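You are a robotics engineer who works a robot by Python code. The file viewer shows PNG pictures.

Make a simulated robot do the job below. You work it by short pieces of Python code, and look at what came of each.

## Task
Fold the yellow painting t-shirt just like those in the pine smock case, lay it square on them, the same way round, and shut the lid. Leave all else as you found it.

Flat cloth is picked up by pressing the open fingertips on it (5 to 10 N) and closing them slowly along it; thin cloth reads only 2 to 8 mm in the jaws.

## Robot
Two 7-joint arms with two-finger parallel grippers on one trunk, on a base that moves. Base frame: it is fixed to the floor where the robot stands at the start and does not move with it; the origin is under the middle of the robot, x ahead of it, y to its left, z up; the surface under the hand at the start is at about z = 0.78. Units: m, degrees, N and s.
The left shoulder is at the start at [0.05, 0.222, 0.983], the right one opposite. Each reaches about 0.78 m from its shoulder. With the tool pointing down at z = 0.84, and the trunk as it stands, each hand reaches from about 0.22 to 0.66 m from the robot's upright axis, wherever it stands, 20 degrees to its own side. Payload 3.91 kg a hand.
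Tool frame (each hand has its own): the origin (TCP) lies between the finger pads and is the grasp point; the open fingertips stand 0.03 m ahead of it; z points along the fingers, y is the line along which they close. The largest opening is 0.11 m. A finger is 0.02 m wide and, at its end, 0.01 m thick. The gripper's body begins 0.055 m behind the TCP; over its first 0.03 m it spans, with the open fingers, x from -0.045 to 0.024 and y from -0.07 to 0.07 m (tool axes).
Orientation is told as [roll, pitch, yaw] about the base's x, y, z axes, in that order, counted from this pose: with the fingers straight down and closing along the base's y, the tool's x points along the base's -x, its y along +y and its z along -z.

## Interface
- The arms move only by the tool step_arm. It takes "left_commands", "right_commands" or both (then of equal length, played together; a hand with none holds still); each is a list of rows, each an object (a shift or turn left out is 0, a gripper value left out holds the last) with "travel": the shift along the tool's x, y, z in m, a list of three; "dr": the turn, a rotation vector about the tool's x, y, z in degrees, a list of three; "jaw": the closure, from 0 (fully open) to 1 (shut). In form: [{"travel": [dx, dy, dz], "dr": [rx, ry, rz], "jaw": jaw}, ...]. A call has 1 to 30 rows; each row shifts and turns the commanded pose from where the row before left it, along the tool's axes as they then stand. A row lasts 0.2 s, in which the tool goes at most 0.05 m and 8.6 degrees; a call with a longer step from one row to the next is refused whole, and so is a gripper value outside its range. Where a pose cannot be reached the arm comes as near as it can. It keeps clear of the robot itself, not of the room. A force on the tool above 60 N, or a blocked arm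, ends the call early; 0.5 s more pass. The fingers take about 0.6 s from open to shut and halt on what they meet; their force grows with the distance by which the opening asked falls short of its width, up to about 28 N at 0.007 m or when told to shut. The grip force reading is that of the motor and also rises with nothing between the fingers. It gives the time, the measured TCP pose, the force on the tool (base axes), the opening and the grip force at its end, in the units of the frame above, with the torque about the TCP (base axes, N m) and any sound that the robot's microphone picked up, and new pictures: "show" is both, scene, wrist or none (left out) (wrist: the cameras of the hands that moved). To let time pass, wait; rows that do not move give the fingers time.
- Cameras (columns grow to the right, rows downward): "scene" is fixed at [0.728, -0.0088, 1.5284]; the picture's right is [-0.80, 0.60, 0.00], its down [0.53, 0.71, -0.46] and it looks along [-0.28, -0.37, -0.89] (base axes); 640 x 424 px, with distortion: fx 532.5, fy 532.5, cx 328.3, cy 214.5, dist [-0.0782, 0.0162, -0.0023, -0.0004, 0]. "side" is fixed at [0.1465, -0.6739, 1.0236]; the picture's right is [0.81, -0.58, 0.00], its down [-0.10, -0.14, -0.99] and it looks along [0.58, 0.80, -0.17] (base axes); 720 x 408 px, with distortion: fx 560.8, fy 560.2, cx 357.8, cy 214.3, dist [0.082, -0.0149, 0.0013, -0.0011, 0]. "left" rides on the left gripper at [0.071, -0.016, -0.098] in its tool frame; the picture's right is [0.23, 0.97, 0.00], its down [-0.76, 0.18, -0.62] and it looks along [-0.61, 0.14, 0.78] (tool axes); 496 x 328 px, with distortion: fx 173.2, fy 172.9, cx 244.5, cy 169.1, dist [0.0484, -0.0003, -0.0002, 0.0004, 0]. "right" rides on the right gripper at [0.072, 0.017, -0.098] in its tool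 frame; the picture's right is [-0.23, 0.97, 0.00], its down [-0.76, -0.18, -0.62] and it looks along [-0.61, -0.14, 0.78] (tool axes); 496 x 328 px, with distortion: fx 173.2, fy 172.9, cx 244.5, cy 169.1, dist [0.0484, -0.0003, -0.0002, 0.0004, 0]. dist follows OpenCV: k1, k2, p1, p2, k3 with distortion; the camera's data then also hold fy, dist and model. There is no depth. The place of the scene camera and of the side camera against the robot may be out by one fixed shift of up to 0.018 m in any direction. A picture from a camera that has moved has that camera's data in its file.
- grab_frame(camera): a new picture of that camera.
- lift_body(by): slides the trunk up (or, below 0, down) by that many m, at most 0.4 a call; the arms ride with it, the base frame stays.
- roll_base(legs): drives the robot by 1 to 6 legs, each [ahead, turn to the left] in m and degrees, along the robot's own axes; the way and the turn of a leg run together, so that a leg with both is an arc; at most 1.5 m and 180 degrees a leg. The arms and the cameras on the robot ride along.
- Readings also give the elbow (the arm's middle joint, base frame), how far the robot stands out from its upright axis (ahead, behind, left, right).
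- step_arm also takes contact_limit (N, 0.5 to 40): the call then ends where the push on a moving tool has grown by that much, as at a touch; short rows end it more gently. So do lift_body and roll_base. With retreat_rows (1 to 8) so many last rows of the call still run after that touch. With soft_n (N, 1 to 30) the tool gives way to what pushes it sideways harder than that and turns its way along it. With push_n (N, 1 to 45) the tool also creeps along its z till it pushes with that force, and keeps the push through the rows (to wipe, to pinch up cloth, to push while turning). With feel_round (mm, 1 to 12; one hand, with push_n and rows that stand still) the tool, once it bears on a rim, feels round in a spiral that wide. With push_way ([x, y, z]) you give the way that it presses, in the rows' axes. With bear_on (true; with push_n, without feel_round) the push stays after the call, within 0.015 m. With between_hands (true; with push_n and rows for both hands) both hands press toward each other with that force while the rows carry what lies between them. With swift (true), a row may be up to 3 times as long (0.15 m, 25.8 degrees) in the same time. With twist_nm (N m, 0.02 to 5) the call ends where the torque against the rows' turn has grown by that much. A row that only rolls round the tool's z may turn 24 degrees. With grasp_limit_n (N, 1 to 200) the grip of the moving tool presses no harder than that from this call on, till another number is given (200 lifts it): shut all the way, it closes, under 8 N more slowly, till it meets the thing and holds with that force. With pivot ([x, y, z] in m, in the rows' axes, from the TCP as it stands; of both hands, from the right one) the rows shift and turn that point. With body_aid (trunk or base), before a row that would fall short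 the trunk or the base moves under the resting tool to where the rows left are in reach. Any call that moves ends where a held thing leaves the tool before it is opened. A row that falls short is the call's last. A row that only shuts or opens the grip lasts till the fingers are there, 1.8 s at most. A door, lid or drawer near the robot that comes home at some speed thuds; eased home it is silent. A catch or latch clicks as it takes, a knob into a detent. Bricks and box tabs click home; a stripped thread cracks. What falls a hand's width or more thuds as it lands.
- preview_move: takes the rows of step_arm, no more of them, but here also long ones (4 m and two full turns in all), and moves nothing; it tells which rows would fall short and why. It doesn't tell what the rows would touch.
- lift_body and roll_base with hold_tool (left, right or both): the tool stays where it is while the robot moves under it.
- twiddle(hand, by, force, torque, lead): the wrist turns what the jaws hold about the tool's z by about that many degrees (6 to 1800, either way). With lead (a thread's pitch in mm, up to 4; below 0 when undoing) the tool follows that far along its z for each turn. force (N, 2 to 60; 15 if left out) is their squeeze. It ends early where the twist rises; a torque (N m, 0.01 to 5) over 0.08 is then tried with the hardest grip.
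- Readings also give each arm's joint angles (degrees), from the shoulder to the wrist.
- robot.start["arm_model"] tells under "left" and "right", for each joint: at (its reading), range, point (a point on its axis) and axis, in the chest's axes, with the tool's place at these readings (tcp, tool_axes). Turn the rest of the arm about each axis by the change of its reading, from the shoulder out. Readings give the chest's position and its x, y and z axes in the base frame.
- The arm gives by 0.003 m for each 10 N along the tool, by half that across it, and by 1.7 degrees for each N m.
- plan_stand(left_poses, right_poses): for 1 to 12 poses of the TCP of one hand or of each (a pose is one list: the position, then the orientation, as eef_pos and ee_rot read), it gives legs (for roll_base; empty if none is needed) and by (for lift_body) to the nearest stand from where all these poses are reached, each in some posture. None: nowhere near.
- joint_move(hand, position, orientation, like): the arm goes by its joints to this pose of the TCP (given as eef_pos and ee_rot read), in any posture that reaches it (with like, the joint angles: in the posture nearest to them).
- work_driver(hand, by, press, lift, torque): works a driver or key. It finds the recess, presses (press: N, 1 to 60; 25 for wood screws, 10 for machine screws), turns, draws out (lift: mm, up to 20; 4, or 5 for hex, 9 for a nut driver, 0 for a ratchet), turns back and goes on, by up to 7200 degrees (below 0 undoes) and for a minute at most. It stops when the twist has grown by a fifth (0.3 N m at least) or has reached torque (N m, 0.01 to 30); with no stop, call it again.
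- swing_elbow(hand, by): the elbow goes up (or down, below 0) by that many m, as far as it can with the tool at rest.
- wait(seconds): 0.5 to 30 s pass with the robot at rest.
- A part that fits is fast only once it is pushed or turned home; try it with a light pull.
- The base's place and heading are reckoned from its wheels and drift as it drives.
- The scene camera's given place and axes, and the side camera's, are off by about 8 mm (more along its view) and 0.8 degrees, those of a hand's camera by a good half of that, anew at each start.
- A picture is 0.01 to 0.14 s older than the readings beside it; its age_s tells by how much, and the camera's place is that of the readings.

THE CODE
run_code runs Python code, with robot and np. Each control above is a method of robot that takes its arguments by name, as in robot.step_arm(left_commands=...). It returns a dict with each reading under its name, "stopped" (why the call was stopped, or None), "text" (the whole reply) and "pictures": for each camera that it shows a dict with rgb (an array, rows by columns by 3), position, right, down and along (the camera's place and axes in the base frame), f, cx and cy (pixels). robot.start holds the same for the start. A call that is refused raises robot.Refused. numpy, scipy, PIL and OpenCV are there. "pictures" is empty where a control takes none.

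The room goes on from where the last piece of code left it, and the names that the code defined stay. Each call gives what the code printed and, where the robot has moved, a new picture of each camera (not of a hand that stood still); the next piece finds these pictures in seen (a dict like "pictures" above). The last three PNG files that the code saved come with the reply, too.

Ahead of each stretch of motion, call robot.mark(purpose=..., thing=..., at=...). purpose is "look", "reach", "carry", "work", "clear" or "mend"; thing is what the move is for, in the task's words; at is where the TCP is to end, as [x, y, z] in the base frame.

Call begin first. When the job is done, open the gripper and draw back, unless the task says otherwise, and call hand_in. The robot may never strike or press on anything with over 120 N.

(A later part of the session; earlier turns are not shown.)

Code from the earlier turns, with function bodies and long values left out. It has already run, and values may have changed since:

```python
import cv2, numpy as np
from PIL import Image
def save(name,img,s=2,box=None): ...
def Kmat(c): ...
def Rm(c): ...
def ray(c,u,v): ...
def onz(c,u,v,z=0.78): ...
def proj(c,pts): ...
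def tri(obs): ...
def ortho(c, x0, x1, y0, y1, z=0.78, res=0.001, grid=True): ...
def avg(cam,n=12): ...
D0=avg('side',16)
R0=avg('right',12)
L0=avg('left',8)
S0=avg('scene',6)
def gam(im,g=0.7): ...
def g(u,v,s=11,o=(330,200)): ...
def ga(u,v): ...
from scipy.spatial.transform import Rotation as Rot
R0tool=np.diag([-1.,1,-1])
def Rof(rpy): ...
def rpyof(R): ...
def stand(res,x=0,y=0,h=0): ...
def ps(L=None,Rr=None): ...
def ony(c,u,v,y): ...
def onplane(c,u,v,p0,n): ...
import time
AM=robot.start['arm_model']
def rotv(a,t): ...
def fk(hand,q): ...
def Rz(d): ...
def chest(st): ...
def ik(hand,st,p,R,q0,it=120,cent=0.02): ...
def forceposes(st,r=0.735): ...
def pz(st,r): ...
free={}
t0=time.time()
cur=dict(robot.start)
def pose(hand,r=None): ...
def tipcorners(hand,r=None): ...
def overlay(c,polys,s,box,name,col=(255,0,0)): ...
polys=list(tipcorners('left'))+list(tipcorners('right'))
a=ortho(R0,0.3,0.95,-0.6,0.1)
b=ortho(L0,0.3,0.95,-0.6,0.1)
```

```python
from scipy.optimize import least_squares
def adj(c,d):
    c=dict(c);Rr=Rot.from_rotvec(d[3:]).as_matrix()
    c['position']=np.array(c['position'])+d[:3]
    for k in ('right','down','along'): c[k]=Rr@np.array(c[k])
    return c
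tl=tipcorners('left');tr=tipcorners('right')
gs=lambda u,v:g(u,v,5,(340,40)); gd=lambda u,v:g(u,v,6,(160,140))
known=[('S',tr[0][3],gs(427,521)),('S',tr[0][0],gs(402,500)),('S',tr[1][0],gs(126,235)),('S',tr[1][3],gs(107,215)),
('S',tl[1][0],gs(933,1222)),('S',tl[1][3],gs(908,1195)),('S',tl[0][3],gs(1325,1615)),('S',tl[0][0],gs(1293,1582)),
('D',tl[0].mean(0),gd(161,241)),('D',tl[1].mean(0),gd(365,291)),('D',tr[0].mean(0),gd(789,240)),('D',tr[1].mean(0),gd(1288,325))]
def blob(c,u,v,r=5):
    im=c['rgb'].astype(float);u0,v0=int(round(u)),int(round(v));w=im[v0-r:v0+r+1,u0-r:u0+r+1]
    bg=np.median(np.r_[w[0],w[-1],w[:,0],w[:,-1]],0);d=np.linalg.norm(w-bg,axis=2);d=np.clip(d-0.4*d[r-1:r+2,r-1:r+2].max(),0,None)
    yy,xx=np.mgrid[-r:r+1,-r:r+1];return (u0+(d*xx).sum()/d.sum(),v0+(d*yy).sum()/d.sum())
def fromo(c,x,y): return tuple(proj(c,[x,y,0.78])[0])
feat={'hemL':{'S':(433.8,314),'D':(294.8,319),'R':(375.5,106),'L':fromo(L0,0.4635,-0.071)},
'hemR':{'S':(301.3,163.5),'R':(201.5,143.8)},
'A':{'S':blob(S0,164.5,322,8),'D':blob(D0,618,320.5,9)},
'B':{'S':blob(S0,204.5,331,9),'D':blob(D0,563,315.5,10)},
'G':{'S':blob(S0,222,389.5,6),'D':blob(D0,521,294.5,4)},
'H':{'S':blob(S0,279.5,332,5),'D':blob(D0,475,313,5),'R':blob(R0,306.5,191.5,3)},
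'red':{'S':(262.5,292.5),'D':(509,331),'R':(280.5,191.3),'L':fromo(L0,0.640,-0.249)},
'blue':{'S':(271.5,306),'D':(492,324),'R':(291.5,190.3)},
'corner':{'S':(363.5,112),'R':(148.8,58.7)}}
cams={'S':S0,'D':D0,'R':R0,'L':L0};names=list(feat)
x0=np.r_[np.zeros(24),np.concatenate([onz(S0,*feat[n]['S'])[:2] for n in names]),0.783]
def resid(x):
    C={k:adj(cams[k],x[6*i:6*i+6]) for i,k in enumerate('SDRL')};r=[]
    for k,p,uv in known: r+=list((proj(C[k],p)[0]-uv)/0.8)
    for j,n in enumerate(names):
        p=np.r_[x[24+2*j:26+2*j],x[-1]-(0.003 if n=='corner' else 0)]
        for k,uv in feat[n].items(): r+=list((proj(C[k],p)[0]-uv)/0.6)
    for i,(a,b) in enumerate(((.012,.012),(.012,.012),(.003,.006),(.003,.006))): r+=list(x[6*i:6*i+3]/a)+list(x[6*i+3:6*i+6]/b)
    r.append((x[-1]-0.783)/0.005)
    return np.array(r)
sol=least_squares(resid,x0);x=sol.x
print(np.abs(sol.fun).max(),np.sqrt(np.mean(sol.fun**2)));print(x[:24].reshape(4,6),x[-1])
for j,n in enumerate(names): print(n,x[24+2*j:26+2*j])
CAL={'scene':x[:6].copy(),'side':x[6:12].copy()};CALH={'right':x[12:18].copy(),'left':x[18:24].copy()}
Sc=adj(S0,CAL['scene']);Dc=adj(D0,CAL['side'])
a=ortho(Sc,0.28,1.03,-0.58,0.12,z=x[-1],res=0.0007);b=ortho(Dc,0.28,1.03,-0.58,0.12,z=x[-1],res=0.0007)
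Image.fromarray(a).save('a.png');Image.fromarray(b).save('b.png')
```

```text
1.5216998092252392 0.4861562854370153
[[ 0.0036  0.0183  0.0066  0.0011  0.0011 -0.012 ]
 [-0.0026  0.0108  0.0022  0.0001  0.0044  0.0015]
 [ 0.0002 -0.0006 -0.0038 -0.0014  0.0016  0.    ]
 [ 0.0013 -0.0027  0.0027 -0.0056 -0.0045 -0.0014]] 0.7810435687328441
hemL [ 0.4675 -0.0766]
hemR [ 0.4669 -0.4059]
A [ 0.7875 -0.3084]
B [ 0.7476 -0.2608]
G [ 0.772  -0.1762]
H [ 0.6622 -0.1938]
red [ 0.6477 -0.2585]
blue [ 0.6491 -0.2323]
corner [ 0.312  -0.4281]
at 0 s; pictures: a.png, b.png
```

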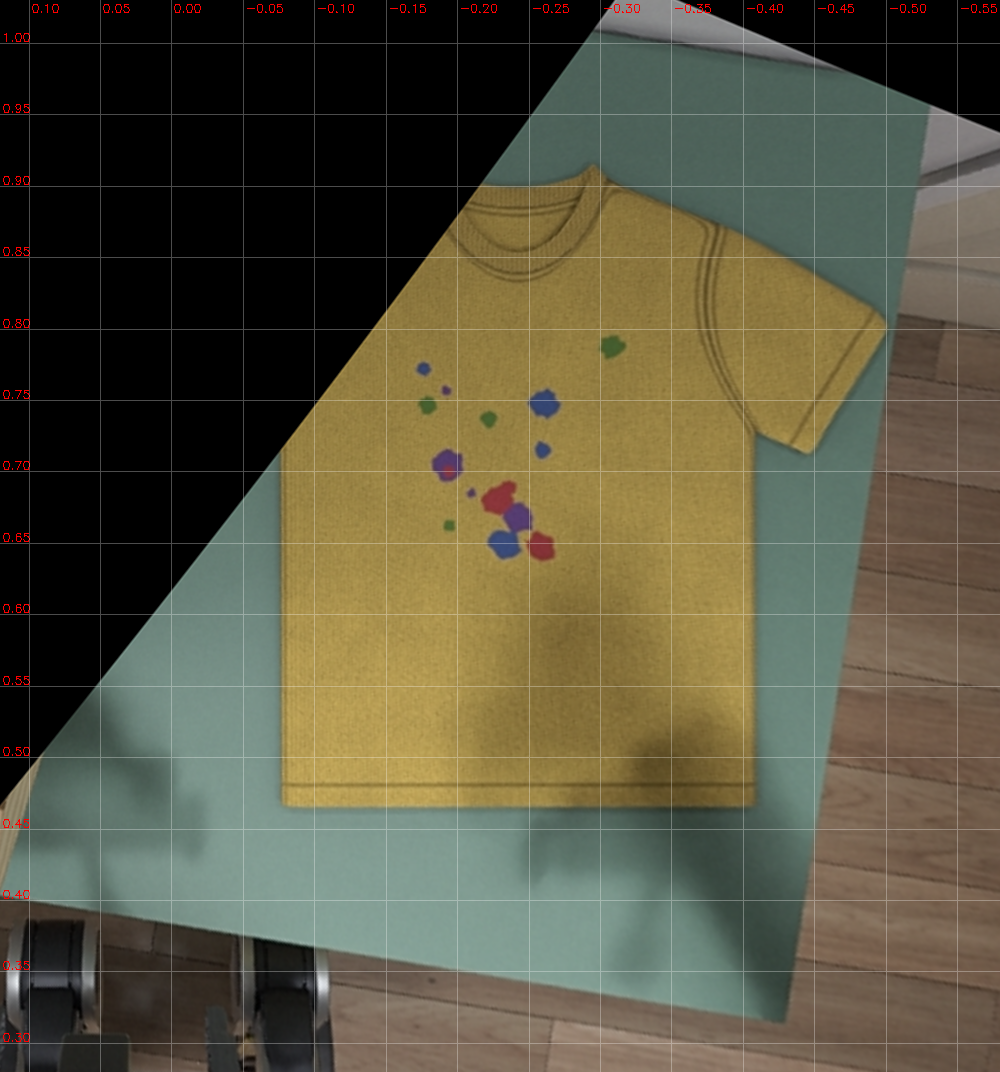

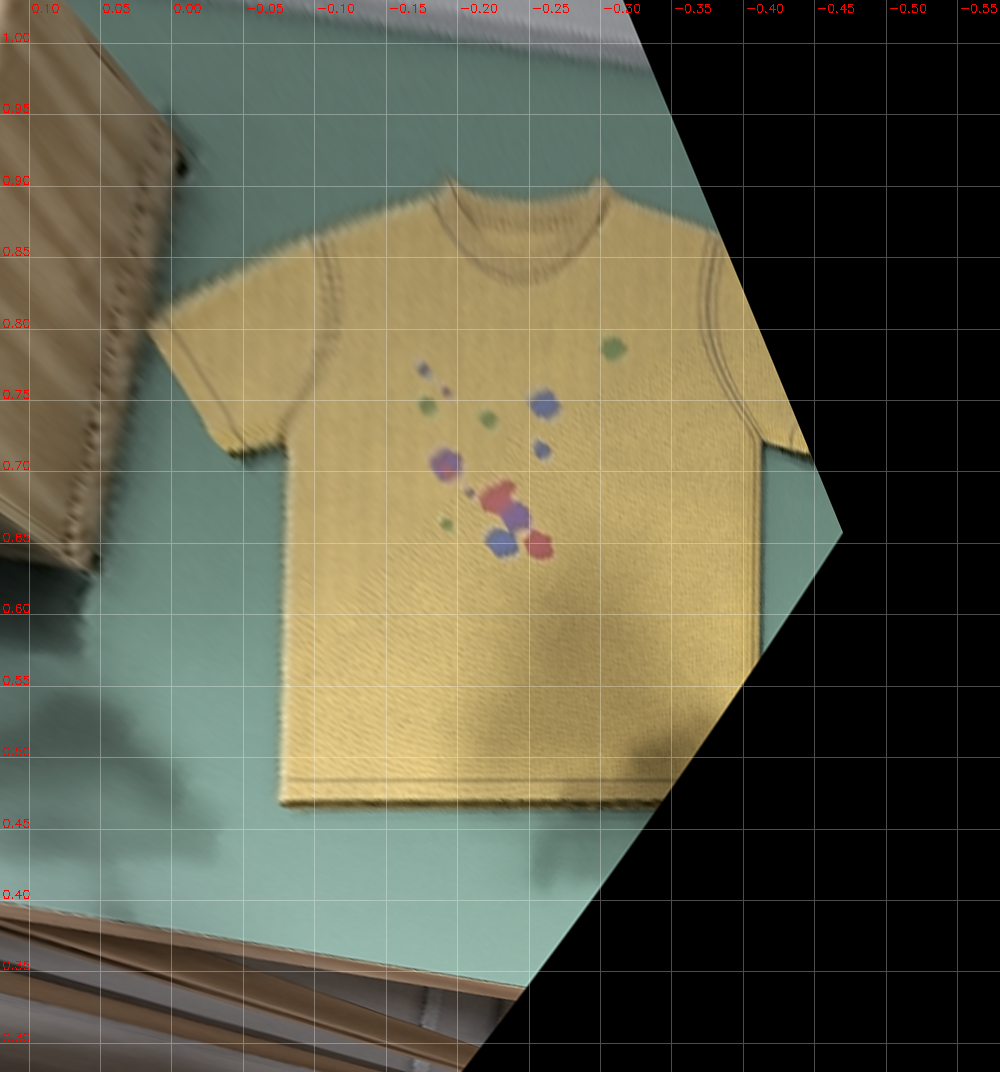

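```python
TZ=0.779
CASE=dict(c=np.array([0.627,0.052]),a=-12.0,L=0.307,W=0.275)
def caseR(): return Rz(CASE['a'])
def lid_dist(pts,ang=97.3):
    q=(np.atleast_2d(pts)-np.r_[CASE['c'],0.82])@caseR()
    t=np.radians(ang);u=q[:,0]*np.cos(t)+q[:,2]*np.sin(t);w=-q[:,0]*np.sin(t)+q[:,2]*np.cos(t)
    def bd(lo,hi):
        P_=np.stack([u,q[:,1],w],1);return np.linalg.norm(np.maximum(np.maximum(lo-P_,P_-hi),0),axis=1)
    return np.minimum(bd(np.array([0,0,0]),np.array([CASE['L'],CASE['W'],0.066])),bd(np.array([0.3,0.08,0.0]),np.array([0.34,0.195,0.05])))
def spheres(pts,p,R):
    sp=[]
    for a,b,r in ((pts[1],pts[3],0.055),(pts[3],pts[5],0.05)):
        for t in np.linspace(0,1,7): sp.append(np.r_[a+(b-a)*t,r])
    for l,r in (((0,0,-0.135),0.045),((-0.01,0.035,-0.085),0.038),((-0.01,-0.035,-0.085),0.038),((0.075,0,-0.11),0.028),((0,0,-0.02),0.018),((0,0,0.02),0.012)):
        sp.append(np.r_[p+R@np.array(l),r])
    return np.array(sp)
def slerp(Ra,Rb,t): return Ra@Rot.from_rotvec(t*Rot.from_matrix(Ra.T@Rb).as_rotvec()).as_matrix()
def simulate(st,keys,q,n=5,verbose=True):
    q={h:np.array(v,float) for h,v in q.items()};prev=None;res=[]
    for name,K in keys:
        w=dict(err=0,lid=9,arms=9,mar=999)
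        for t in (np.linspace(0,1,n+1)[1:] if prev else [1]):
            sp={};el={}
            for h in ('left','right'):
                p,R=K[h]
                if prev: p=prev[h][0]+(np.array(p)-prev[h][0])*t;R=slerp(prev[h][1],R,t)
                q[h],e,ea,pts=ik(h,st,p,R,q[h]);sp[h]=spheres(pts,p,R);el[h]=pts[3]
                w['err']=max(w['err'],e+ea*0.003);w['lid']=min(w['lid'],(lid_dist(sp[h][:,:3])-sp[h][:,3]).min())
                rg=np.array(AM[h]['range']);w['mar']=min(w['mar'],np.minimum(q[h]-rg[:,0],rg[:,1]-q[h]).min())
            d=np.linalg.norm(sp['left'][:,None,:3]-sp['right'][None,:,:3],axis=2)-sp['left'][:,None,3]-sp['right'][None,:,3];w['arms']=min(w['arms'],d.min())
        prev={h:(np.array(K[h][0],float),K[h][1]) for h in K};res.append(w)
        if verbose: print('%-7s err %.3f lid %.3f arms %.3f mar %3.0f'%(name,w['err'],w['lid'],w['arms'],w['mar']),'L',np.round(q['left']).astype(int),np.round(el['left'],2),'R',np.round(q['right']).astype(int),np.round(el['right'],2))
    return q,res
def T(yaw=0,pitch=0,roll=0,spin=0): # yaw of the work, roll about its x, pitch about its y, spin about the fingers
    return Rz(yaw)@rotv([1,0,0],np.radians(roll))@rotv([0,1,0],np.radians(pitch))@Rz(spin)@R0tool
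def tip(p,R): return (np.array(p,float)-0.03*R[:,2],R)
def rode(st,hand):
    p,R=pose(hand,robot.start);o,Rc=chest(st);return o+Rc@(p-np.array([0,0,0.983])),Rc@R
q0={h:robot.start[h+'_joint angles'] for h in ('left','right')}
def plan1(st,yaw=-10,pit=-35):
    ax=Rz(yaw)[:,0];ay=Rz(yaw)[:,1];ne=np.array([0.42,-0.375,0.79]);fe=ne+0.393*ax
    return [('start',{h:rode(st,h) for h in ('left','right')}),
    ('look',dict(left=tip([0.45,-0.13,0.95],T()),right=tip([0.74,-0.04,1.0],T(70,-15)))),
    ('pinch',dict(left=tip([0.482,-0.157,0.78],T()),right=tip([0.875,-0.157,0.78],T(0,pit)))),
    ('hang',dict(left=tip(ne+0.36*ay+[0,0,0.34],T(yaw)),right=tip(fe+0.36*ay+[0,0,0.34],T(yaw,pit,25)))),
    ('end',dict(left=tip(ne,T(yaw)),right=tip(fe,T(yaw,pit,20)))),
    ('pinch2',dict(left=tip(ne+0.24*ay,T(yaw)),right=tip(ne+0.32*ax+0.30*ay,T(yaw,-25)))),
    ('end2',dict(left=tip(ne+0.09*ay,T(yaw)),right=tip(ne+0.32*ax+0.03*ay,T(yaw,-25))))]
for st in [(0.19,-0.17,12,0.16),(0.19,-0.2,8,0.18),(0.2,-0.14,12,0.18)]:
    print(st);simulate(st,plan1(st),q0)
```

```text
(0.19, -0.17, 12, 0.16)
start   err 0.000 lid 0.075 arms 0.188 mar   7 L [ 106   19  -76   92  -73  108 -102] [0.45 0.19 1.23] R [ -17  133   34  102  -48   90 -148] [ 0.41 -0.57  1.34]
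look    err 0.136 lid 0.025 arms 0.082 mar   1 L [ 93  11 -87 122 -86  92 -81] [0.47 0.16 1.16] R [ -65  146   70  100  -77   56 -171] [ 0.55 -0.48  1.25]
pinch   err 0.191 lid 0.004 arms 0.136 mar   1 L [  76    5 -106  105 -108   78  -88] [0.47 0.12 1.07] R [ -65  146   36   99 -120   32  -84] [ 0.55 -0.48  1.24]
hang    err 0.152 lid 0.003 arms 0.150 mar   1 L [ 111   30  -71  111  -61  109 -113] [0.41 0.24 1.25] R [ -65  146   78   87 -101   56  -92] [ 0.55 -0.48  1.25]
end     err 0.068 lid 0.020 arms 0.064 mar   1 L [  49  -22  -93   84 -128   96  -95] [ 0.42 -0.03  0.97] R [ -65  130   15   93 -163   10  -39] [ 0.51 -0.56  1.21]
pinch2  err 0.179 lid 0.062 arms 0.092 mar   1 L [  52   11  -84  113 -125  102 -106] [0.42 0.14 0.96] R [ -65  146   42  106 -109   42  -80] [ 0.55 -0.48  1.24]
end2    err 0.135 lid 0.062 arms 0.109 mar   1 L [  50  -17  -89   90 -129  102  -99] [ 0.42 -0.    0.96] R [ -65  141   19  103 -122   32  -75] [ 0.54 -0.51  1.23]
(0.19, -0.2, 8, 0.18)
start   err 0.000 lid 0.072 arms 0.188 mar   7 L [ 106   19  -76   92  -73  108 -102] [0.47 0.14 1.25] R [ -17  133   34  102  -48   90 -148] [ 0.38 -0.61  1.36]
look    err 0.196 lid 0.022 arms 0.074 mar   1 L [ 90  22 -88 129 -89  91 -81] [0.48 0.16 1.16] R [ -65  146   69  105  -78   50 -171] [ 0.53 -0.53  1.27]
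pinch   err 0.253 lid 0.002 arms 0.144 mar   1 L [  73   15 -106  110 -113   77  -88] [0.48 0.12 1.07] R [ -65  146   39  102 -122   31  -85] [ 0.53 -0.53  1.26]
hang    err 0.216 lid 0.002 arms 0.167 mar   1 L [ 110   41  -73  118  -61  108 -114] [0.4  0.24 1.25] R [ -65  146   76   93 -102   49  -88] [ 0.52 -0.53  1.27]
end     err 0.091 lid 0.019 arms 0.098 mar   1 L [  45  -22  -90   82 -134   99  -98] [ 0.42 -0.08  0.97] R [ -65  144   13   94 -163   11  -28] [ 0.52 -0.55  1.25]
pinch2  err 0.241 lid 0.061 arms 0.120 mar   1 L [  49   21  -83  117 -128   99 -107] [0.41 0.14 0.98] R [ -65  146   44  109 -110   40  -80] [ 0.53 -0.53  1.26]
end2    err 0.196 lid 0.060 arms 0.118 mar   1 L [  47   -8  -88   98 -132  102  -98] [ 0.43 -0.    0.96] R [ -65  146   21  104 -120   31  -75] [ 0.53 -0.54  1.25]
(0.2, -0.14, 12, 0.18)
start   err 0.000 lid 0.067 arms 0.188 mar   7 L [ 106   19  -76   92  -73  108 -102] [0.46 0.22 1.25] R [ -17  133   34  102  -48   90 -148] [ 0.42 -0.54  1.36]
look    err 0.108 lid 0.008 arms 0.082 mar   1 L [ 92   5 -90 120 -88  90 -77] [0.49 0.16 1.17] R [ -65  146   67  101  -77   56 -171] [ 0.56 -0.45  1.26]
pinch   err 0.179 lid -0.011 arms 0.137 mar   1 L [  75   -2 -109  100 -109   75  -85] [0.49 0.12 1.08] R [ -65  146   33  100 -124   30  -80] [ 0.56 -0.45  1.25]
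hang    err 0.136 lid -0.009 arms 0.147 mar   1 L [ 110   26  -72  114  -62  106 -107] [0.43 0.25 1.26] R [ -65  146   76   87 -101   57  -91] [ 0.56 -0.45  1.27]
end     err 0.096 lid 0.027 arms 0.075 mar   1 L [  34  -22  -87   82 -144  101 -103] [ 0.38 -0.01  0.94] R [ -65  124   14   93 -163    8  -45] [ 0.51 -0.55  1.22]
pinch2  err 0.165 lid 0.083 arms 0.107 mar   1 L [  39    4  -78  108 -138  108 -112] [0.39 0.13 0.93] R [ -65  146   38  107 -111   40  -77] [ 0.56 -0.45  1.26]
end2    err 0.123 lid 0.091 arms 0.105 mar   1 L [  44  -22  -90   83 -135  100 -102] [ 0.41 -0.    0.97] R [ -65  142   10  103 -132   25  -64] [ 0.55 -0.48  1.25]
at 0 s; pictures: none, as the robot has not moved
```

```python
def swivel_frame(hand,sh,wr):
    n=(wr-sh)/np.linalg.norm(wr-sh);up=np.array([0,0,1.])-n*n[2];up/=np.linalg.norm(up)
    out=np.cross(up,n)*(1 if hand=='left' else -1);return n,up,out
def swivel(hand,pts):
    n,up,out=swivel_frame(hand,pts[1],pts[5]);e=pts[3]-pts[1];return np.degrees(np.arctan2(e@out,e@up))
QM={'left':np.array([70,25,-85,90,-95,80,-90.]),'right':np.array([70,25,85,90,95,80,90.])}
def iks(hand,st,p,R,sw,q0=None,it=60):
    o,Rc=chest(st);pl=Rc.T@(np.array(p)-o);Rl=Rc.T@R;q=np.array(QM[hand] if q0 is None else q0,float)
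    for k in range(it):
        t,Rt,pts,axs=fk(hand,q);n,up,out=swivel_frame(hand,pts[1],pts[5]);s=np.radians(sw)
        tang=-np.sin(s)*up+np.cos(s)*out
        e=np.r_[pl-t,0.3*Rot.from_matrix(Rl@Rt.T).as_rotvec(),-0.5*tang@(pts[3]-pts[1])]
        if np.linalg.norm(e)<3e-4: break
        Je=np.zeros(7);Je[:3]=0.5*np.cross(axs[:3],pts[3]-pts[:3])@tang
        Jw=np.zeros(7);Jw[:5]=np.cross(axs[:5],pts[5]-pts[:5])@tang
        Je-=0.25*Jw
        J=np.vstack([np.cross(axs,t-pts).T,0.3*axs.T,Je])
        dq=np.degrees(J.T@np.linalg.solve(J@J.T+1e-4*np.eye(7),e));m=np.abs(dq).max()
        if m>20:dq*=20/m
        q=q+dq;q[3]=max(q[3],3)
    q=(q+180)%360-180
    t,Rt,pts,axs=fk(hand,q);rg=np.array(AM[hand]['range'])
    return q,np.linalg.norm(e),np.minimum(q-rg[:,0],rg[:,1]-q).min(),(Rc@pts.T).T+o
print(iks('right',(0,0,0,0),[0.45,-0.2,0.9],T(),90)[:3])
def scan(st,keys,sws=(45,60,75,90,105,120,135)):
    for name,K in keys:
        s='%-7s'%name
        for h in K:
            p,R=K[h];s+=' | '+h[0].upper()
            q=None
            for sw in sws:
                q,e,m,pts=iks(h,st,p,R,sw);sp=spheres(pts,p,R);d=(lid_dist(sp[:,:3])-sp[:,3]).min()
                s+=' %3d/%2d'%(m,min(d*100,99)) if e<0.002 else '   --  '
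            s+=' d%.3f'%np.linalg.norm(p-0.19*R[:,2]-pts[1])
        print(s)
for st in [(0.19,-0.17,12,0.15),(0.17,-0.17,18,0.15),(0.165,-0.22,15,0.13)]:
    print(st);scan(st,plan1(st)[1:])
```

```text
(array([106.06  , -51.0282,  91.4411,  97.9475,  78.3696,  99.4871,
       132.2378]), np.float64(0.0001572474927753649), np.float64(-28.02818956091923))
(0.19, -0.17, 12, 0.15)
look    | L  22/13  22/ 9  22/ 5  21/ 2   8/ 1  -4/ 1 -17/ 4 d0.321 | R -17/11 -23/11 -26/11 -27/11 -25/11 -21/11 -15/11 d0.526
pinch   | L  10/ 5  18/ 0  23/-1  27/ 0  25/ 2  14/ 5   5/ 8 d0.384 | R  -5/18 -10/17 -14/16 -15/16 -15/16 -12/17  -8/17 d0.542
hang    | L  15/ 9  25/ 9  16/ 9   5/ 9  -5/ 8 -16/ 4 -28/ 0 d0.370 | R -12/17 -17/17 -20/17 -20/18 -18/18 -14/18  -8/18 d0.530
end     | L -26/18 -21/15 -18/14 -15/13 -13/13 -12/14 -11/16 d0.504 | R  -9/30   0/27   2/25   3/25   6/26  12/28   7/32 d0.437
pinch2  | L  13/ 5  21/ 0  27/ 0  30/ 1  23/ 3  12/ 6   2/ 8 d0.355 | R -14/13 -21/13 -26/12 -29/12 -29/12 -25/12 -20/13 d0.506
end2    | L -11/12  -5/ 8  -1/ 5   2/ 4   4/ 4   5/ 6   5/10 d0.439 | R  -3/26 -10/22 -14/19 -15/18 -12/18  -6/20   2/24 d0.391
(0.17, -0.17, 18, 0.15)
look    | L  22/13  26/10  28/ 7  21/ 4   9/ 4  -3/ 5 -15/ 7 d0.356 | R -12/11 -17/11 -21/11 -22/11 -20/11 -16/11 -10/11 d0.519
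pinch   | L   5/ 6  12/ 3  17/ 2  21/ 4  23/ 5  16/ 7   7/10 d0.418 | R  -2/17  -7/17  -9/16 -10/16  -9/16  -6/16  -6/17 d0.536
hang    | L  22/ 9  24/ 9  15/ 9   5/ 9  -5/ 9 -16/ 7 -28/ 4 d0.405 | R  -6/16 -11/16 -14/16 -15/18 -13/18  -9/18  -4/18 d0.524
end     | L -31/20 -27/17 -23/16 -20/15 -18/16 -17/17 -17/19 d0.524 | R  -9/29  -1/27   7/25  11/24  14/25  19/28   9/31 d0.439
pinch2  | L   9/ 6  16/ 3  21/ 3  25/ 4  24/ 6  13/ 8   4/10 d0.389 | R -10/13 -17/13 -22/12 -24/12 -23/12 -19/12 -13/13 d0.499
end2    | L -15/13 -10/ 9  -5/ 7  -2/ 6   0/ 7   0/10   0/13 d0.464 | R   0/25  -5/21  -8/19  -8/17  -4/18   1/20   6/24 d0.390
(0.165, -0.22, 15, 0.13)
look    | L  24/14  24/11  24/ 8  20/ 5   7/ 4  -6/ 5 -18/ 7 d0.330 | R -11/11 -14/11 -16/11 -16/11 -15/11 -13/11  -9/11 d0.566
pinch   | L  14/ 6  24/ 3  30/ 3  34/ 4  23/ 6  12/ 8   2/11 d0.382 | R  -2/19  -5/19  -7/19  -8/19  -8/19  -6/19  -3/19 d0.567
hang    | L  15/ 9  22/ 9  13/ 9   3/ 9  -6/ 9 -18/ 8 -29/ 5 d0.405 | R  -5/18  -8/18 -10/18 -10/18  -9/18  -6/18  -3/18 d0.569
end     | L -18/19 -13/16  -9/14  -7/13  -5/13  -4/15  -5/18 d0.476 | R  -5/33   2/30   0/28   0/27   3/27   8/29   8/33 d0.434
pinch2  | L  14/ 7  23/ 4  30/ 4  30/ 5  21/ 7  10/ 9   0/11 d0.354 | R -12/14 -18/14 -22/14 -24/13 -23/13 -21/14 -16/14 d0.536
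end2    | L  -3/13   2/ 8   6/ 6  10/ 5  11/ 6  11/ 9   3/13 d0.419 | R  -4/30 -11/26 -16/23 -17/21 -15/21  -9/23  -1/27 d0.399
at 0 s; pictures: none, as the robot has not moved
```

```python
QM['right']=QM['left'].copy()
print(iks('right',(0,0,0,0),[0.45,-0.2,0.9],T(),90)[:3])
def plan1(st,yaw=-10,pit=-35,ne=(0.43,-0.355),lp=0,lr=0):
    ax=Rz(yaw)[:,0];ay=Rz(yaw)[:,1];ne=np.r_[ne,0.79];fe=ne+0.388*ax
    return [('look',dict(right=tip([0.74,-0.04,1.0],T(70,-15)))),
    ('pinch',dict(left=tip([0.482,-0.157,0.78],T(0,lp)),right=tip([0.87,-0.157,0.78],T(0,pit)))),
    ('hang',dict(left=tip(ne+0.35*ay+[0,0,0.34],T(yaw,lp)),right=tip(fe+0.35*ay+[0,0,0.34],T(yaw,pit,25)))),
    ('end',dict(left=tip(ne,T(yaw,lp,lr)),right=tip(fe,T(yaw,pit,20)))),
    ('pinch2',dict(left=tip(ne+0.24*ay,T(yaw,lp)),right=tip(ne+0.32*ax+0.30*ay,T(yaw,-25)))),
    ('end2',dict(left=tip(ne+0.09*ay,T(yaw,lp)),right=tip(ne+0.32*ax+0.03*ay,T(yaw,-25))))]
for st in [(0.165,-0.22,15,0.13),(0.18,-0.24,8,0.13),(0.16,-0.26,14,0.13),(0.20,-0.24,2,0.13)]:
    print(st);scan(st,plan1(st))
```

```text
(array([ 104.1482,   44.9191,  -88.8708,   97.9618,  -78.4269,   99.5357,
       -125.8815]), np.float64(4.074966903572406e-05), np.float64(15.464329536568243))
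(0.165, -0.22, 15, 0.13)
look    | R  13/11   9/11   6/11   5/11   5/11   6/11   9/11 d0.566
pinch   | L  14/ 6  24/ 3  30/ 3  34/ 4  23/ 6  12/ 8   2/11 d0.382 | R   9/20  24/20  28/20  29/20  24/20  12/20   0/20 d0.563
hang    | L  15/ 8  22/ 8  13/ 8   3/ 8  -6/ 8 -17/ 8 -29/ 5 d0.411 | R  18/18  19/18  20/18  21/18  20/18  18/18  16/18 d0.577
end     | L -14/18  -9/14  -5/12  -3/11  -1/12  -1/13  -1/16 d0.466 | R  -5/44  14/44  34/44  33/44  29/44  25/44  19/44 d0.436
pinch2  | L  13/ 5  23/ 4  30/ 4  30/ 5  21/ 6  10/ 8   0/10 d0.355 | R  11/12  20/12  23/12  24/12  24/12  18/12   5/12 d0.555
end2    | L   0/12   6/ 7  10/ 4  14/ 4  15/ 5  12/ 8   3/12 d0.412 | R  -2/36  13/36  35/36  35/36  27/36  19/36   9/36 d0.411
(0.18, -0.24, 8, 0.13)
look    | R   --     --     --     --     --     --     --   d0.592
pinch   | L  11/ 5  20/ 1  26/ 0  26/ 2  22/ 4  10/ 7   0/10 d0.337 | R   3/20   4/20   5/20   5/20   6/20   5/20   4/20 d0.587
hang    | L   2/ 8  13/ 8  13/ 8   3/ 8  -6/ 8 -17/ 7 -29/ 3 d0.376 | R   --     --     --     --     --     --     --   d0.602
end     | L  -6/17   0/14   3/11   6/10   8/ 9   8/11   4/14 d0.426 | R   0/44  17/44  33/44  31/44  27/44  22/44  17/44 d0.444
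pinch2  | L   8/ 4  18/ 2  20/ 2  20/ 3  20/ 5   9/ 7  -1/10 d0.310 | R   0/12   2/12   3/12   4/12   4/12   3/12   2/12 d0.582
end2    | L   8/12  15/ 6  20/ 2  24/ 1  22/ 2  10/ 5   0/10 d0.369 | R   3/36  18/36  35/36  36/36  28/36  18/36   8/36 d0.426
(0.16, -0.26, 14, 0.13)
look    | R   --     --     --     --     --     --     --   d0.597
pinch   | L  12/ 7  22/ 4  33/ 4  33/ 6  22/ 7  11/10   2/12 d0.368 | R   --     --     --     --     --     --     --   d0.591
hang    | L  11/ 8  20/ 8  13/ 8   3/ 8  -6/ 8 -17/ 8 -29/ 6 d0.412 | R   --     --     --     --     --     --     --   d0.606
end     | L  -6/18  -1/14   2/12   5/11   7/11   7/13   5/17 d0.436 | R  -1/44  16/44  32/44  30/44  26/44  21/44  15/44 d0.442
pinch2  | L   9/ 6  20/ 5  27/ 5  27/ 7  21/ 8  10/ 9   0/11 d0.344 | R   1/12   2/12   3/12   3/12   3/12   3/12   2/12 d0.587
end2    | L   7/12  14/ 7  19/ 4  22/ 4  22/ 6  11/ 9   1/13 d0.387 | R   1/36  17/36  35/36  36/36  27/36  18/36   8/36 d0.427
(0.2, -0.24, 2, 0.13)
look    | R   --     --     --     --     --     --     --   d0.599
pinch   | L   8/ 5  17/ 0  17/-3  17/-1  17/ 1   9/ 4   0/ 8 d0.300 | R   --     --     --     --     --     --     --   d0.593
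hang    | L -113/ 8   0/ 8  14/ 8   4/ 8  -5/ 8 -16/ 4 -27/ 0 d0.343 | R   --     --     --     --     --     --     --   d0.608
end     | L  -2/16   2/13   7/11  10/10  12/ 9  12/10   2/12 d0.401 | R   2/44  18/44  33/44  31/44  27/44  22/44  16/44 d0.447
pinch2  | L   5/ 3  11/ 0  11/ 0  11/ 1  11/ 3   8/ 6  -2/ 8 d0.272 | R -10/12  -9/12  -9/12  -9/12  -9/12  -9/12  -9/12 d0.589
end2    | L  11/12  18/ 7  24/ 2  26/ 1  21/ 0   9/ 2   0/ 6 d0.338 | R   5/36  19/36  35/36  36/36  28/36  18/36   8/36 d0.430
at 0 s; pictures: none, as the robot has not moved
```

```python
Rc0=adj(R0,CALH['right']);Lc0=adj(L0,CALH['left'])
for n,p in dict(legA=(239,86),legB=(203,57),legC=(61,116),legD=(45,69)).items(): print(n,onz(Sc,*p,0))
print('table leg',onz(Rc0,224,42.5,0),onz(Rc0,391,25,0),onz(Lc0,307,78,0))
def plan1(st,yaw=-13,pit=-35,ne=(0.43,-0.315),lp=0,lr=0,sp=180):
    ax=Rz(yaw)[:,0];ay=Rz(yaw)[:,1];ne=np.r_[ne,0.79];fe=ne+0.388*ax;fh=fe+0.35*ay+[0,0,0.34]
    nh=ne+0.29*ay+[0,0,0.34];nh=fh+(nh-fh)/np.linalg.norm(nh-fh)*0.388;yh=np.degrees(np.arctan2(*(fh-nh)[1::-1]))
    return [('look',dict(left=tip([0.47,-0.14,0.95],T(0,lp)),right=tip([0.76,-0.03,0.98],T(0,-20,25,80)))),
    ('pinch',dict(left=tip([0.482,-0.157,0.78],T(0,lp)),right=tip([0.87,-0.157,0.78],T(0,pit,0,sp)))),
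    ('hang',dict(left=tip(nh,T(yh,lp)),right=tip(fh,T(yh,pit,40,sp)))),
    ('end',dict(left=tip(ne,T(yaw,lp,lr)),right=tip(fe,T(yaw,pit,30,sp)))),
    ('pinch2',dict(left=tip(ne+0.24*ay,T(yaw,lp)),right=tip(ne+0.32*ax+0.30*ay,T(yaw,pit,0,sp)))),
    ('end2',dict(left=tip(ne+0.09*ay,T(yaw,lp)),right=tip(ne+0.32*ax+0.03*ay,T(yaw,pit,0,sp))))]
st=(0.17,-0.22,14,0.13)
for sp in (180,0):
    k=plan1(st,sp=sp);scan(st,k)
    for n,K in k: print(n,np.round(iks('right',st,*K['right'],90)[0]),np.round(iks('left',st,*K['left'],90)[0]))
for sw in (60,75,90):
  for p in ([0.36,-0.3,1.1],[0.40,-0.2,1.1]):
    print(sw,p,iks('right',(0,0,0,0.13),p,T(0,-10,10,70),sw)[:3])
```

```text
legA [ 0.1717 -1.2574  0.    ]
legB [ 0.2023 -1.4678  0.    ]
legC [ 0.7681 -1.5473 -0.    ]
legD [ 0.7234 -1.8052  0.    ]
table leg [ 0.341  -0.3914  0.    ] [0.4721 0.3903 0.    ] [0.4661 0.3965 0.    ]
look    | L  27/13  27/10  27/ 7  20/ 4   7/ 3  -5/ 4 -18/ 6 d0.344 | R   2/11  -2/11  -4/11  -4/11  -1/11   1/11   6/11 d0.517
pinch   | L  14/ 6  23/ 2  32/ 2  34/ 4  23/ 5  12/ 8   2/10 d0.375 | R   9/20  24/20  27/20  28/20  24/20  12/20   0/20 d0.563
hang    | L  16/ 9  22/ 9  13/ 9   3/ 9  -6/ 9 -17/ 7 -29/ 3 d0.412 | R  17/24  26/24  28/24  28/24  27/24  25/24  22/24 d0.566
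end     | L  -7/15  -1/10   2/ 8   5/ 7   7/ 8   7/10   4/13 d0.430 | R  -4/42  14/42  26/42  29/42  28/42  26/42  22/42 d0.428
pinch2  | L  10/ 4  20/ 3  28/ 3  28/ 4  21/ 5  10/ 7   0/ 8 d0.347 | R   9/ 9  12/ 9  15/ 9  16/ 9  16/ 9   7/ 9  -5/ 9 d0.565
end2    | L   7/10  14/ 4  19/ 1  22/ 2  22/ 4  11/ 7   1/11 d0.384 | R   0/32  14/32  26/32  20/32  13/32   5/32  -3/32 d0.393
look [ 95.   9. -88.  65. -98.  66. 176.] [ 95.  17. -84. 116. -82.  95. -94.]
pinch [  75.    5.  -94.   41. -128.   56.   65.] [  79.   13. -102.  108. -105.   80.  -96.]
hang [105.   6. -86.  39. -94.  55.  68.] [ 116.   30.  -76.   99.  -62.  112. -122.]
end [  53.   63.  -73.   94. -135.   35.   84.] [  80.  -18. -103.   94. -100.   81.  -94.]
pinch2 [  76.   -7.  -97.   39. -131.   70.   85.] [  79.   28.  -99.  115. -105.   81. -117.]
end2 [  69.   50.  -91.  104. -143.   76.   92.] [  80.   -0. -102.  106. -103.   81.  -98.]
look    | L  27/13  27/10  27/ 7  20/ 4   7/ 3  -5/ 4 -18/ 6 d0.344 | R   2/11  -2/11  -4/11  -4/11  -1/11   1/11   6/11 d0.517
pinch   | L  14/ 6  23/ 2  32/ 2  34/ 4  23/ 5  12/ 8   2/10 d0.375 | R   9/20  24/20  27/20  28/20  24/20  12/20   0/20 d0.563
hang    | L  16/ 9  22/ 9  13/ 9   3/ 9  -6/ 9 -17/ 7 -29/ 3 d0.412 | R  17/19  26/19  28/19  28/19  27/19  25/19  22/19 d0.566
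end     | L  -7/15  -1/10   2/ 8   5/ 7   7/ 8   7/10   4/13 d0.430 | R  -5/43  14/43  26/43  29/43  28/43  26/43  22/43 d0.428
pinch2  | L  10/ 4  20/ 3  28/ 3  28/ 4  21/ 5  10/ 7   0/ 8 d0.347 | R   9/ 9  12/ 9  15/ 9  16/ 9  16/ 9   7/ 9  -5/ 9 d0.565
end2    | L   7/10  14/ 4  19/ 1  22/ 2  22/ 4  11/ 7   1/11 d0.384 | R   0/33  14/33  26/33  20/33  13/33   5/33  -3/33 d0.393
look [ 95.   9. -88.  65. -98.  66. 176.] [ 95.  17. -84. 116. -82.  95. -94.]
pinch [  75.    5.  -94.   41. -128.   56. -115.] [  79.   13. -102.  108. -105.   80.  -96.]
hang [ 105.    6.  -86.   39.  -94.   55. -112.] [ 116.   30.  -76.   99.  -62.  112. -122.]
end [  53.   63.  -73.   94. -135.   35.  -96.] [  80.  -18. -103.   94. -100.   81.  -94.]
pinch2 [  76.   -7.  -97.   39. -131.   70.  -95.] [  79.   28.  -99.  115. -105.   81. -117.]
end2 [  69.   50.  -91.  104. -143.   76.  -88.] [  80.   -0. -102.  106. -103.   81.  -98.]
60 [0.36, -0.3, 1.1] (array([-178.2855,   50.5077, -168.8629,  116.1231,  -44.6554,   69.6956,
        136.7748]), np.float64(2.4123591648291993e-05), np.float64(-112.28550321602506))
60 [0.4, -0.2, 1.1] (array([ 155.3923,   45.8251, -137.4413,  112.0718,  -50.2772,   69.3606,
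        156.2349]), np.float64(4.250627978761787e-05), np.float64(9.558652339748079))
75 [0.36, -0.3, 1.1] (array([ 174.64  ,   62.4221, -154.6673,  116.1268,  -54.6223,   79.5421,
        145.4314]), np.float64(4.541102204415042e-05), np.float64(-7.667278511144019))
75 [0.4, -0.2, 1.1] (array([ 140.4999,   53.2757, -117.4273,  112.0726,  -60.346 ,   79.6816,
        163.6343]), np.float64(0.00024061512761146684), np.float64(8.365749841202273))
90 [0.36, -0.3, 1.1] (array([ 154.1837,   72.2922, -127.4385,  116.1318,  -62.8424,   90.559 ,
        152.1297]), np.float64(0.00010169318922224401), np.float64(15.816343711827756))
90 [0.4, -0.2, 1.1] (array([119.8313,  56.4041, -91.7623, 112.0716, -68.922 ,  91.1012,
       169.0483]), np.float64(0.00018672386739428337), np.float64(2.9517271086645565))
at 0 s; pictures: none, as the robot has not moved
```

```python
def upd(r,show=True):
    global cur
    cur={**cur,**{k:v for k,v in r.items() if k!='pictures'}}
    if show:
        print('t',cur['clock'],'stopped',r.get('stopped'),'base',cur['robot x, y, heading'],'chest',cur['chest position'],'out',cur['stands out'])
        for h in ('left','right'):
            print(' ',h,cur[h+'_eef_pos'],cur[h+'_ee_rot'],'F',cur[h+'_contact_force'],'gap',cur[h+'_finger_gap'],'gf',cur[h+'_gripper_force'],'el',cur[h+'_elbow'],'q',np.round(cur[h+'_joint angles']).astype(int).tolist())
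        for l in r.get('text','').split('\n'):
            if l and not any(l.startswith(a) for a in ('left_','right_','clock','trunk travel','robot x','stands out','chest ')): print('  >',l)
    return r
robot.mark(purpose='reach',thing='yellow painting t-shirt',at=[0.87,-0.157,0.81])
upd(robot.lift_body(by=0.13))
Rt=T(0,-10,0,20);pt=[0.46,-0.22,1.13]
q,e,m,pts=iks('right',(0,0,0,0.13),pt,Rt,85);print(q,e,m)
upd(robot.joint_move(hand='right',position=pt,orientation=rpyof(Rt).tolist(),like=q.tolist()))
S1=avg('scene',4)
upd(robot.roll_base(legs=[[0,-68]]))
S2=avg('scene',4)
Image.fromarray(np.hstack([cv2.resize(gam(s_['rgb'])[60:424,400:640],None,fx=3.2,fy=3.2,interpolation=cv2.INTER_CUBIC) for s_ in (S1,S2)])).save('a.png')
```

```text
t 2.2 stopped None base [-0.0011, 0.0052, 0.2] chest [0.0001, 0.0, 1.1125] out [0.45, 0.29, 0.36, 0.51]
  left [0.4016, 0.0391, 1.1016] [-0.1, 0.1, 0.0] F [0.0, -1.2, -0.4] gap 0.11 gf 0.2 el [0.325, 0.301, 1.196] q [106, 19, -76, 92, -73, 108, -102]
  right [0.381, -0.2921, 1.1323] [0.1, 0.0, 0.0] F [-0.5, 1.3, -1.2] gap 0.11 gf 0.2 el [0.129, -0.432, 1.31] q [-17, 133, 34, 102, -48, 90, -148]
[ 123.5313   45.5767  -97.0733   94.013   -72.9145   98.6202 -151.2638] 0.00021502061799612526 16.379827002630577
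t 7.5 stopped None base [-0.0011, 0.0052, 0.2] chest [0.0, 0.0, 1.1129] out [0.5, 0.29, 0.36, 0.49]
  left [0.4014, 0.0391, 1.1027] [-0.1, 0.1, 0.0] F [-0.9, -1.6, -0.4] gap 0.11 gf 0.1 el [0.326, 0.3, 1.196] q [106, 19, -75, 92, -73, 108, -102]
  right [0.46, -0.2199, 1.13] [-3.7, -9.4, 20.2] F [-0.6, 0.2, 0.3] gap 0.11 gf 0.1 el [0.239, -0.421, 1.23] q [122, 46, -95, 94, -74, 100, -151]
t 10.9 stopped None base [-0.0024, 0.0023, -70.4] chest [0.0003, 0.0, 1.1129] out [0.5, 0.29, 0.36, 0.49]
  left [0.173, -0.3649, 1.1027] [-0.1, 0.1, -70.3] F [-1.3, 1.0, -0.8] gap 0.11 gf 0.0 el [0.393, -0.205, 1.1961] q [106, 19, -75, 92, -74, 108, -102]
  right [-0.051, -0.507, 1.1304] [-3.6, -9.4, -50.0] F [-0.2, 0.2, -0.4] gap 0.11 gf 0.0 el [-0.315, -0.368, 1.23] q [122, 46, -95, 94, -74, 100, -151]
at 11 s; pictures: scene, right, left, side, a.png
```

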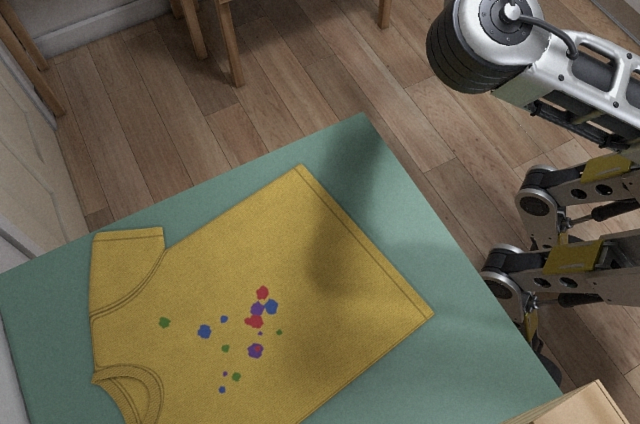

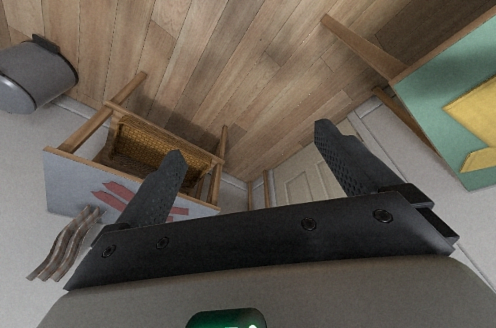

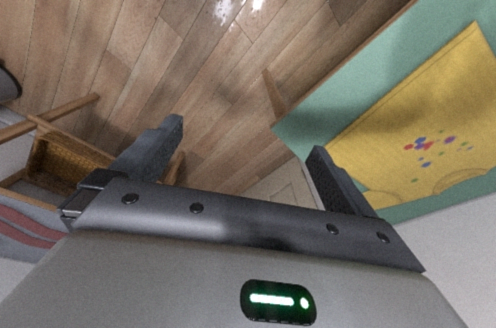

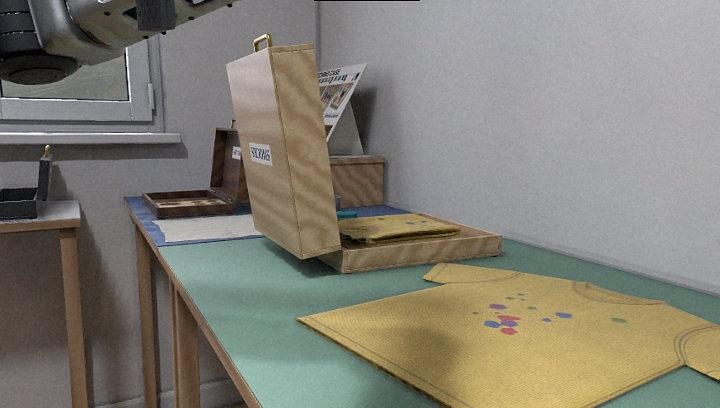

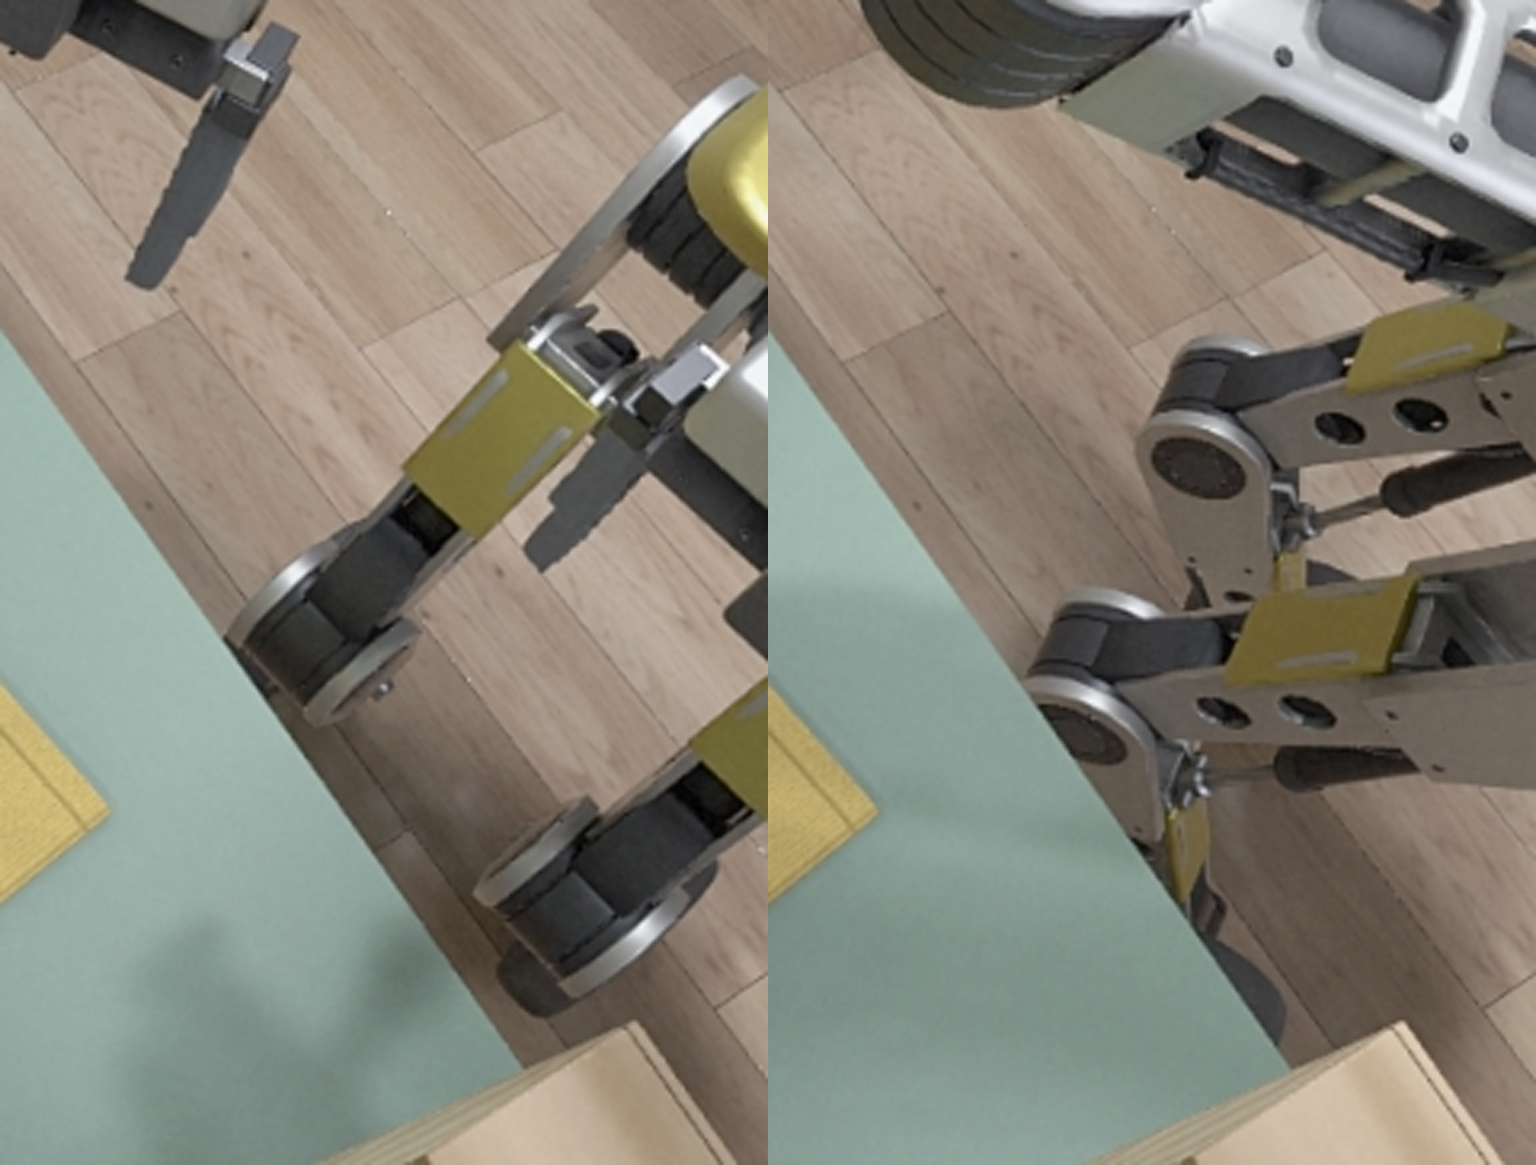

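```python
def inrobot(c,b):
    c=dict(c);Rr=Rz(-b[2]);c['position']=Rr@(np.array(c['position'])-np.array([b[0],b[1],0]))
    for k in ('right','down','along'): c[k]=Rr@np.array(c[k])
    return c
c1=inrobot(Sc,(0,0,0));c2=inrobot(Sc,(0,0,-70.4))
gg=lambda u,v:g(u,v,3.2,(400,60))
print('R knee inner',tri([(c1,*gg(378,675)),(c2,*gg(1200-768,467))]))
print('L knee outer',tri([(c1,*gg(628,945)),(c2,*gg(1083-768,733))]))
print('R yellow low inner',tri([(c1,*gg(477,538)),(c2,*gg(1348-768,392))]))
print('R yellow up inner',tri([(c1,*gg(600,415)),(c2,*gg(1508-768,345))]))
D1=adj(avg('side',10),CAL['side'])
save('a.png',gam(D1['rgbf']),5,(200,20,400,290))
print('wheel',onz(c1,*gg(520,1000),0.1))
```

```text
R knee inner (array([ 0.1432, -0.0699,  0.4516]), [0.0041763558793171595, 0.0041763558793172055])
L knee outer (array([0.1345, 0.1616, 0.4327]), [0.0024308398273423884, 0.0024308398273423406])
R yellow low inner (array([ 0.0924, -0.0862,  0.58  ]), [0.0019248115239832912, 0.0019248115239834396])
R yellow up inner (array([ 0.0371, -0.0861,  0.683 ]), [0.001506255803727495, 0.0015062558037275753])
wheel [0.0664 0.1808 0.1   ]
at 11 s; pictures: a.png
```

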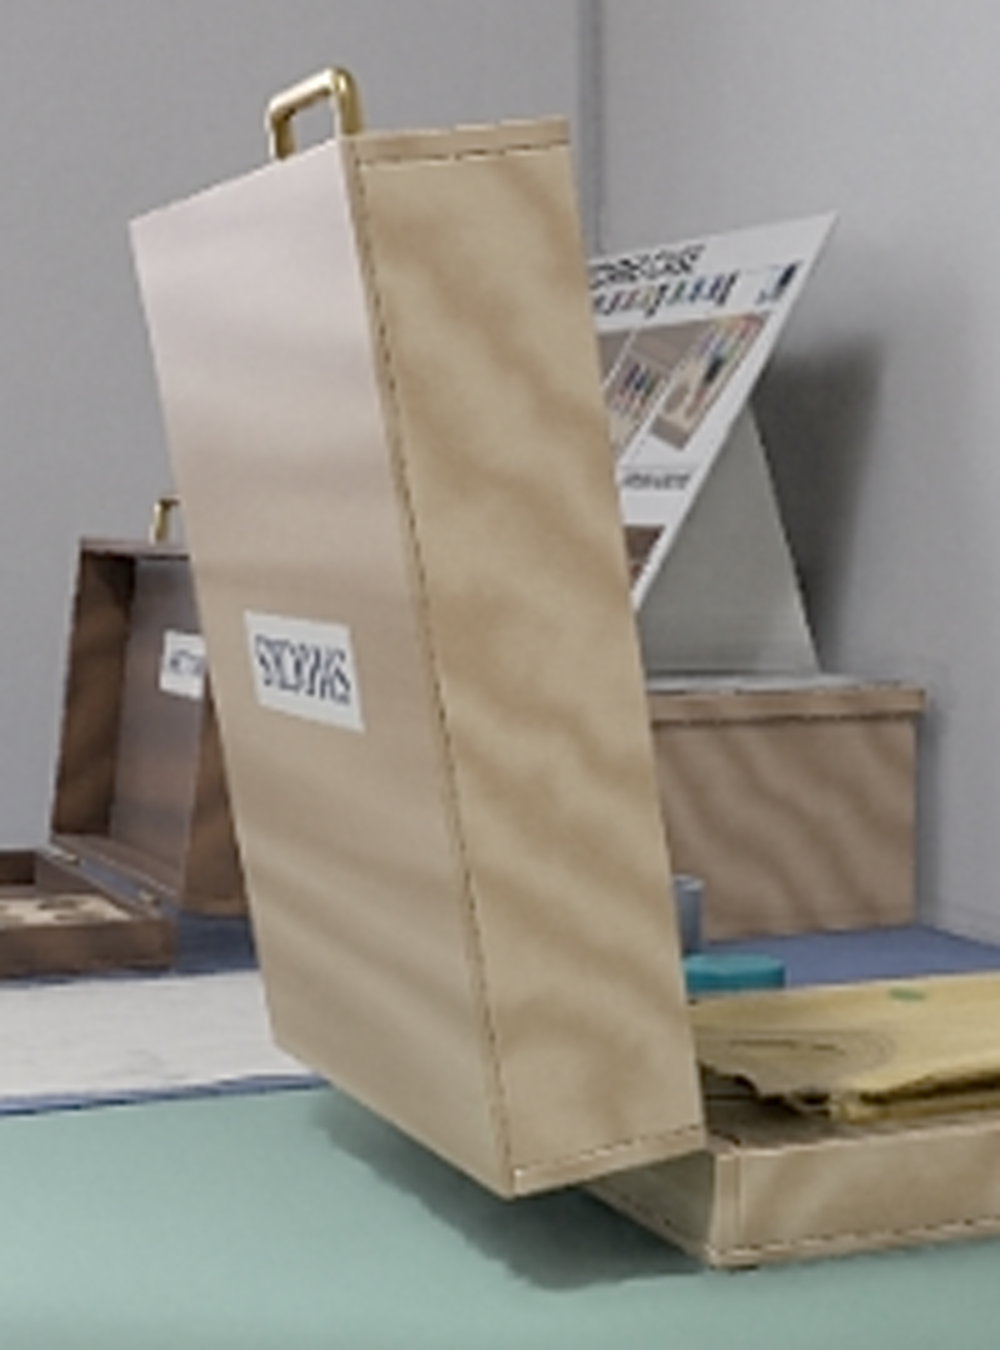

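```python
def circ(cx,y,cz,r): 
    t=np.linspace(0,2*np.pi,60);return np.stack([cx+r*np.cos(t),np.full(60,y),cz+r*np.sin(t)],1)
pl=[circ(0,y,0.09,0.09) for y in (0.15,0.2,-0.15,-0.2)]
overlay({**c1,'rgb':S1['rgb']},pl,5,(470,230,640,410),'a.png')
overlay({**c2,'rgb':S2['rgb']},pl,5,(470,220,640,410),'b.png')
gl=lambda u,v:g(u,v,5,(200,20))
p,e=tri([(Sc,599,379.5),(D1,*gl(340,137))]);print('lid back top right',p,e)
print('case corners',onz(D1,*gl(714,1262),TZ+0.003),onz(D1,*ga(1458,622),TZ+0.003))
```

```text
lid back top right [0.5219 0.081  1.1239] [0.0006864810141663798, 0.0006864810141662814]
case corners [0.6315 0.0616 0.782 ] [ 0.9312 -0.0076  0.782 ]
at 11 s; pictures: a.png, b.png
```

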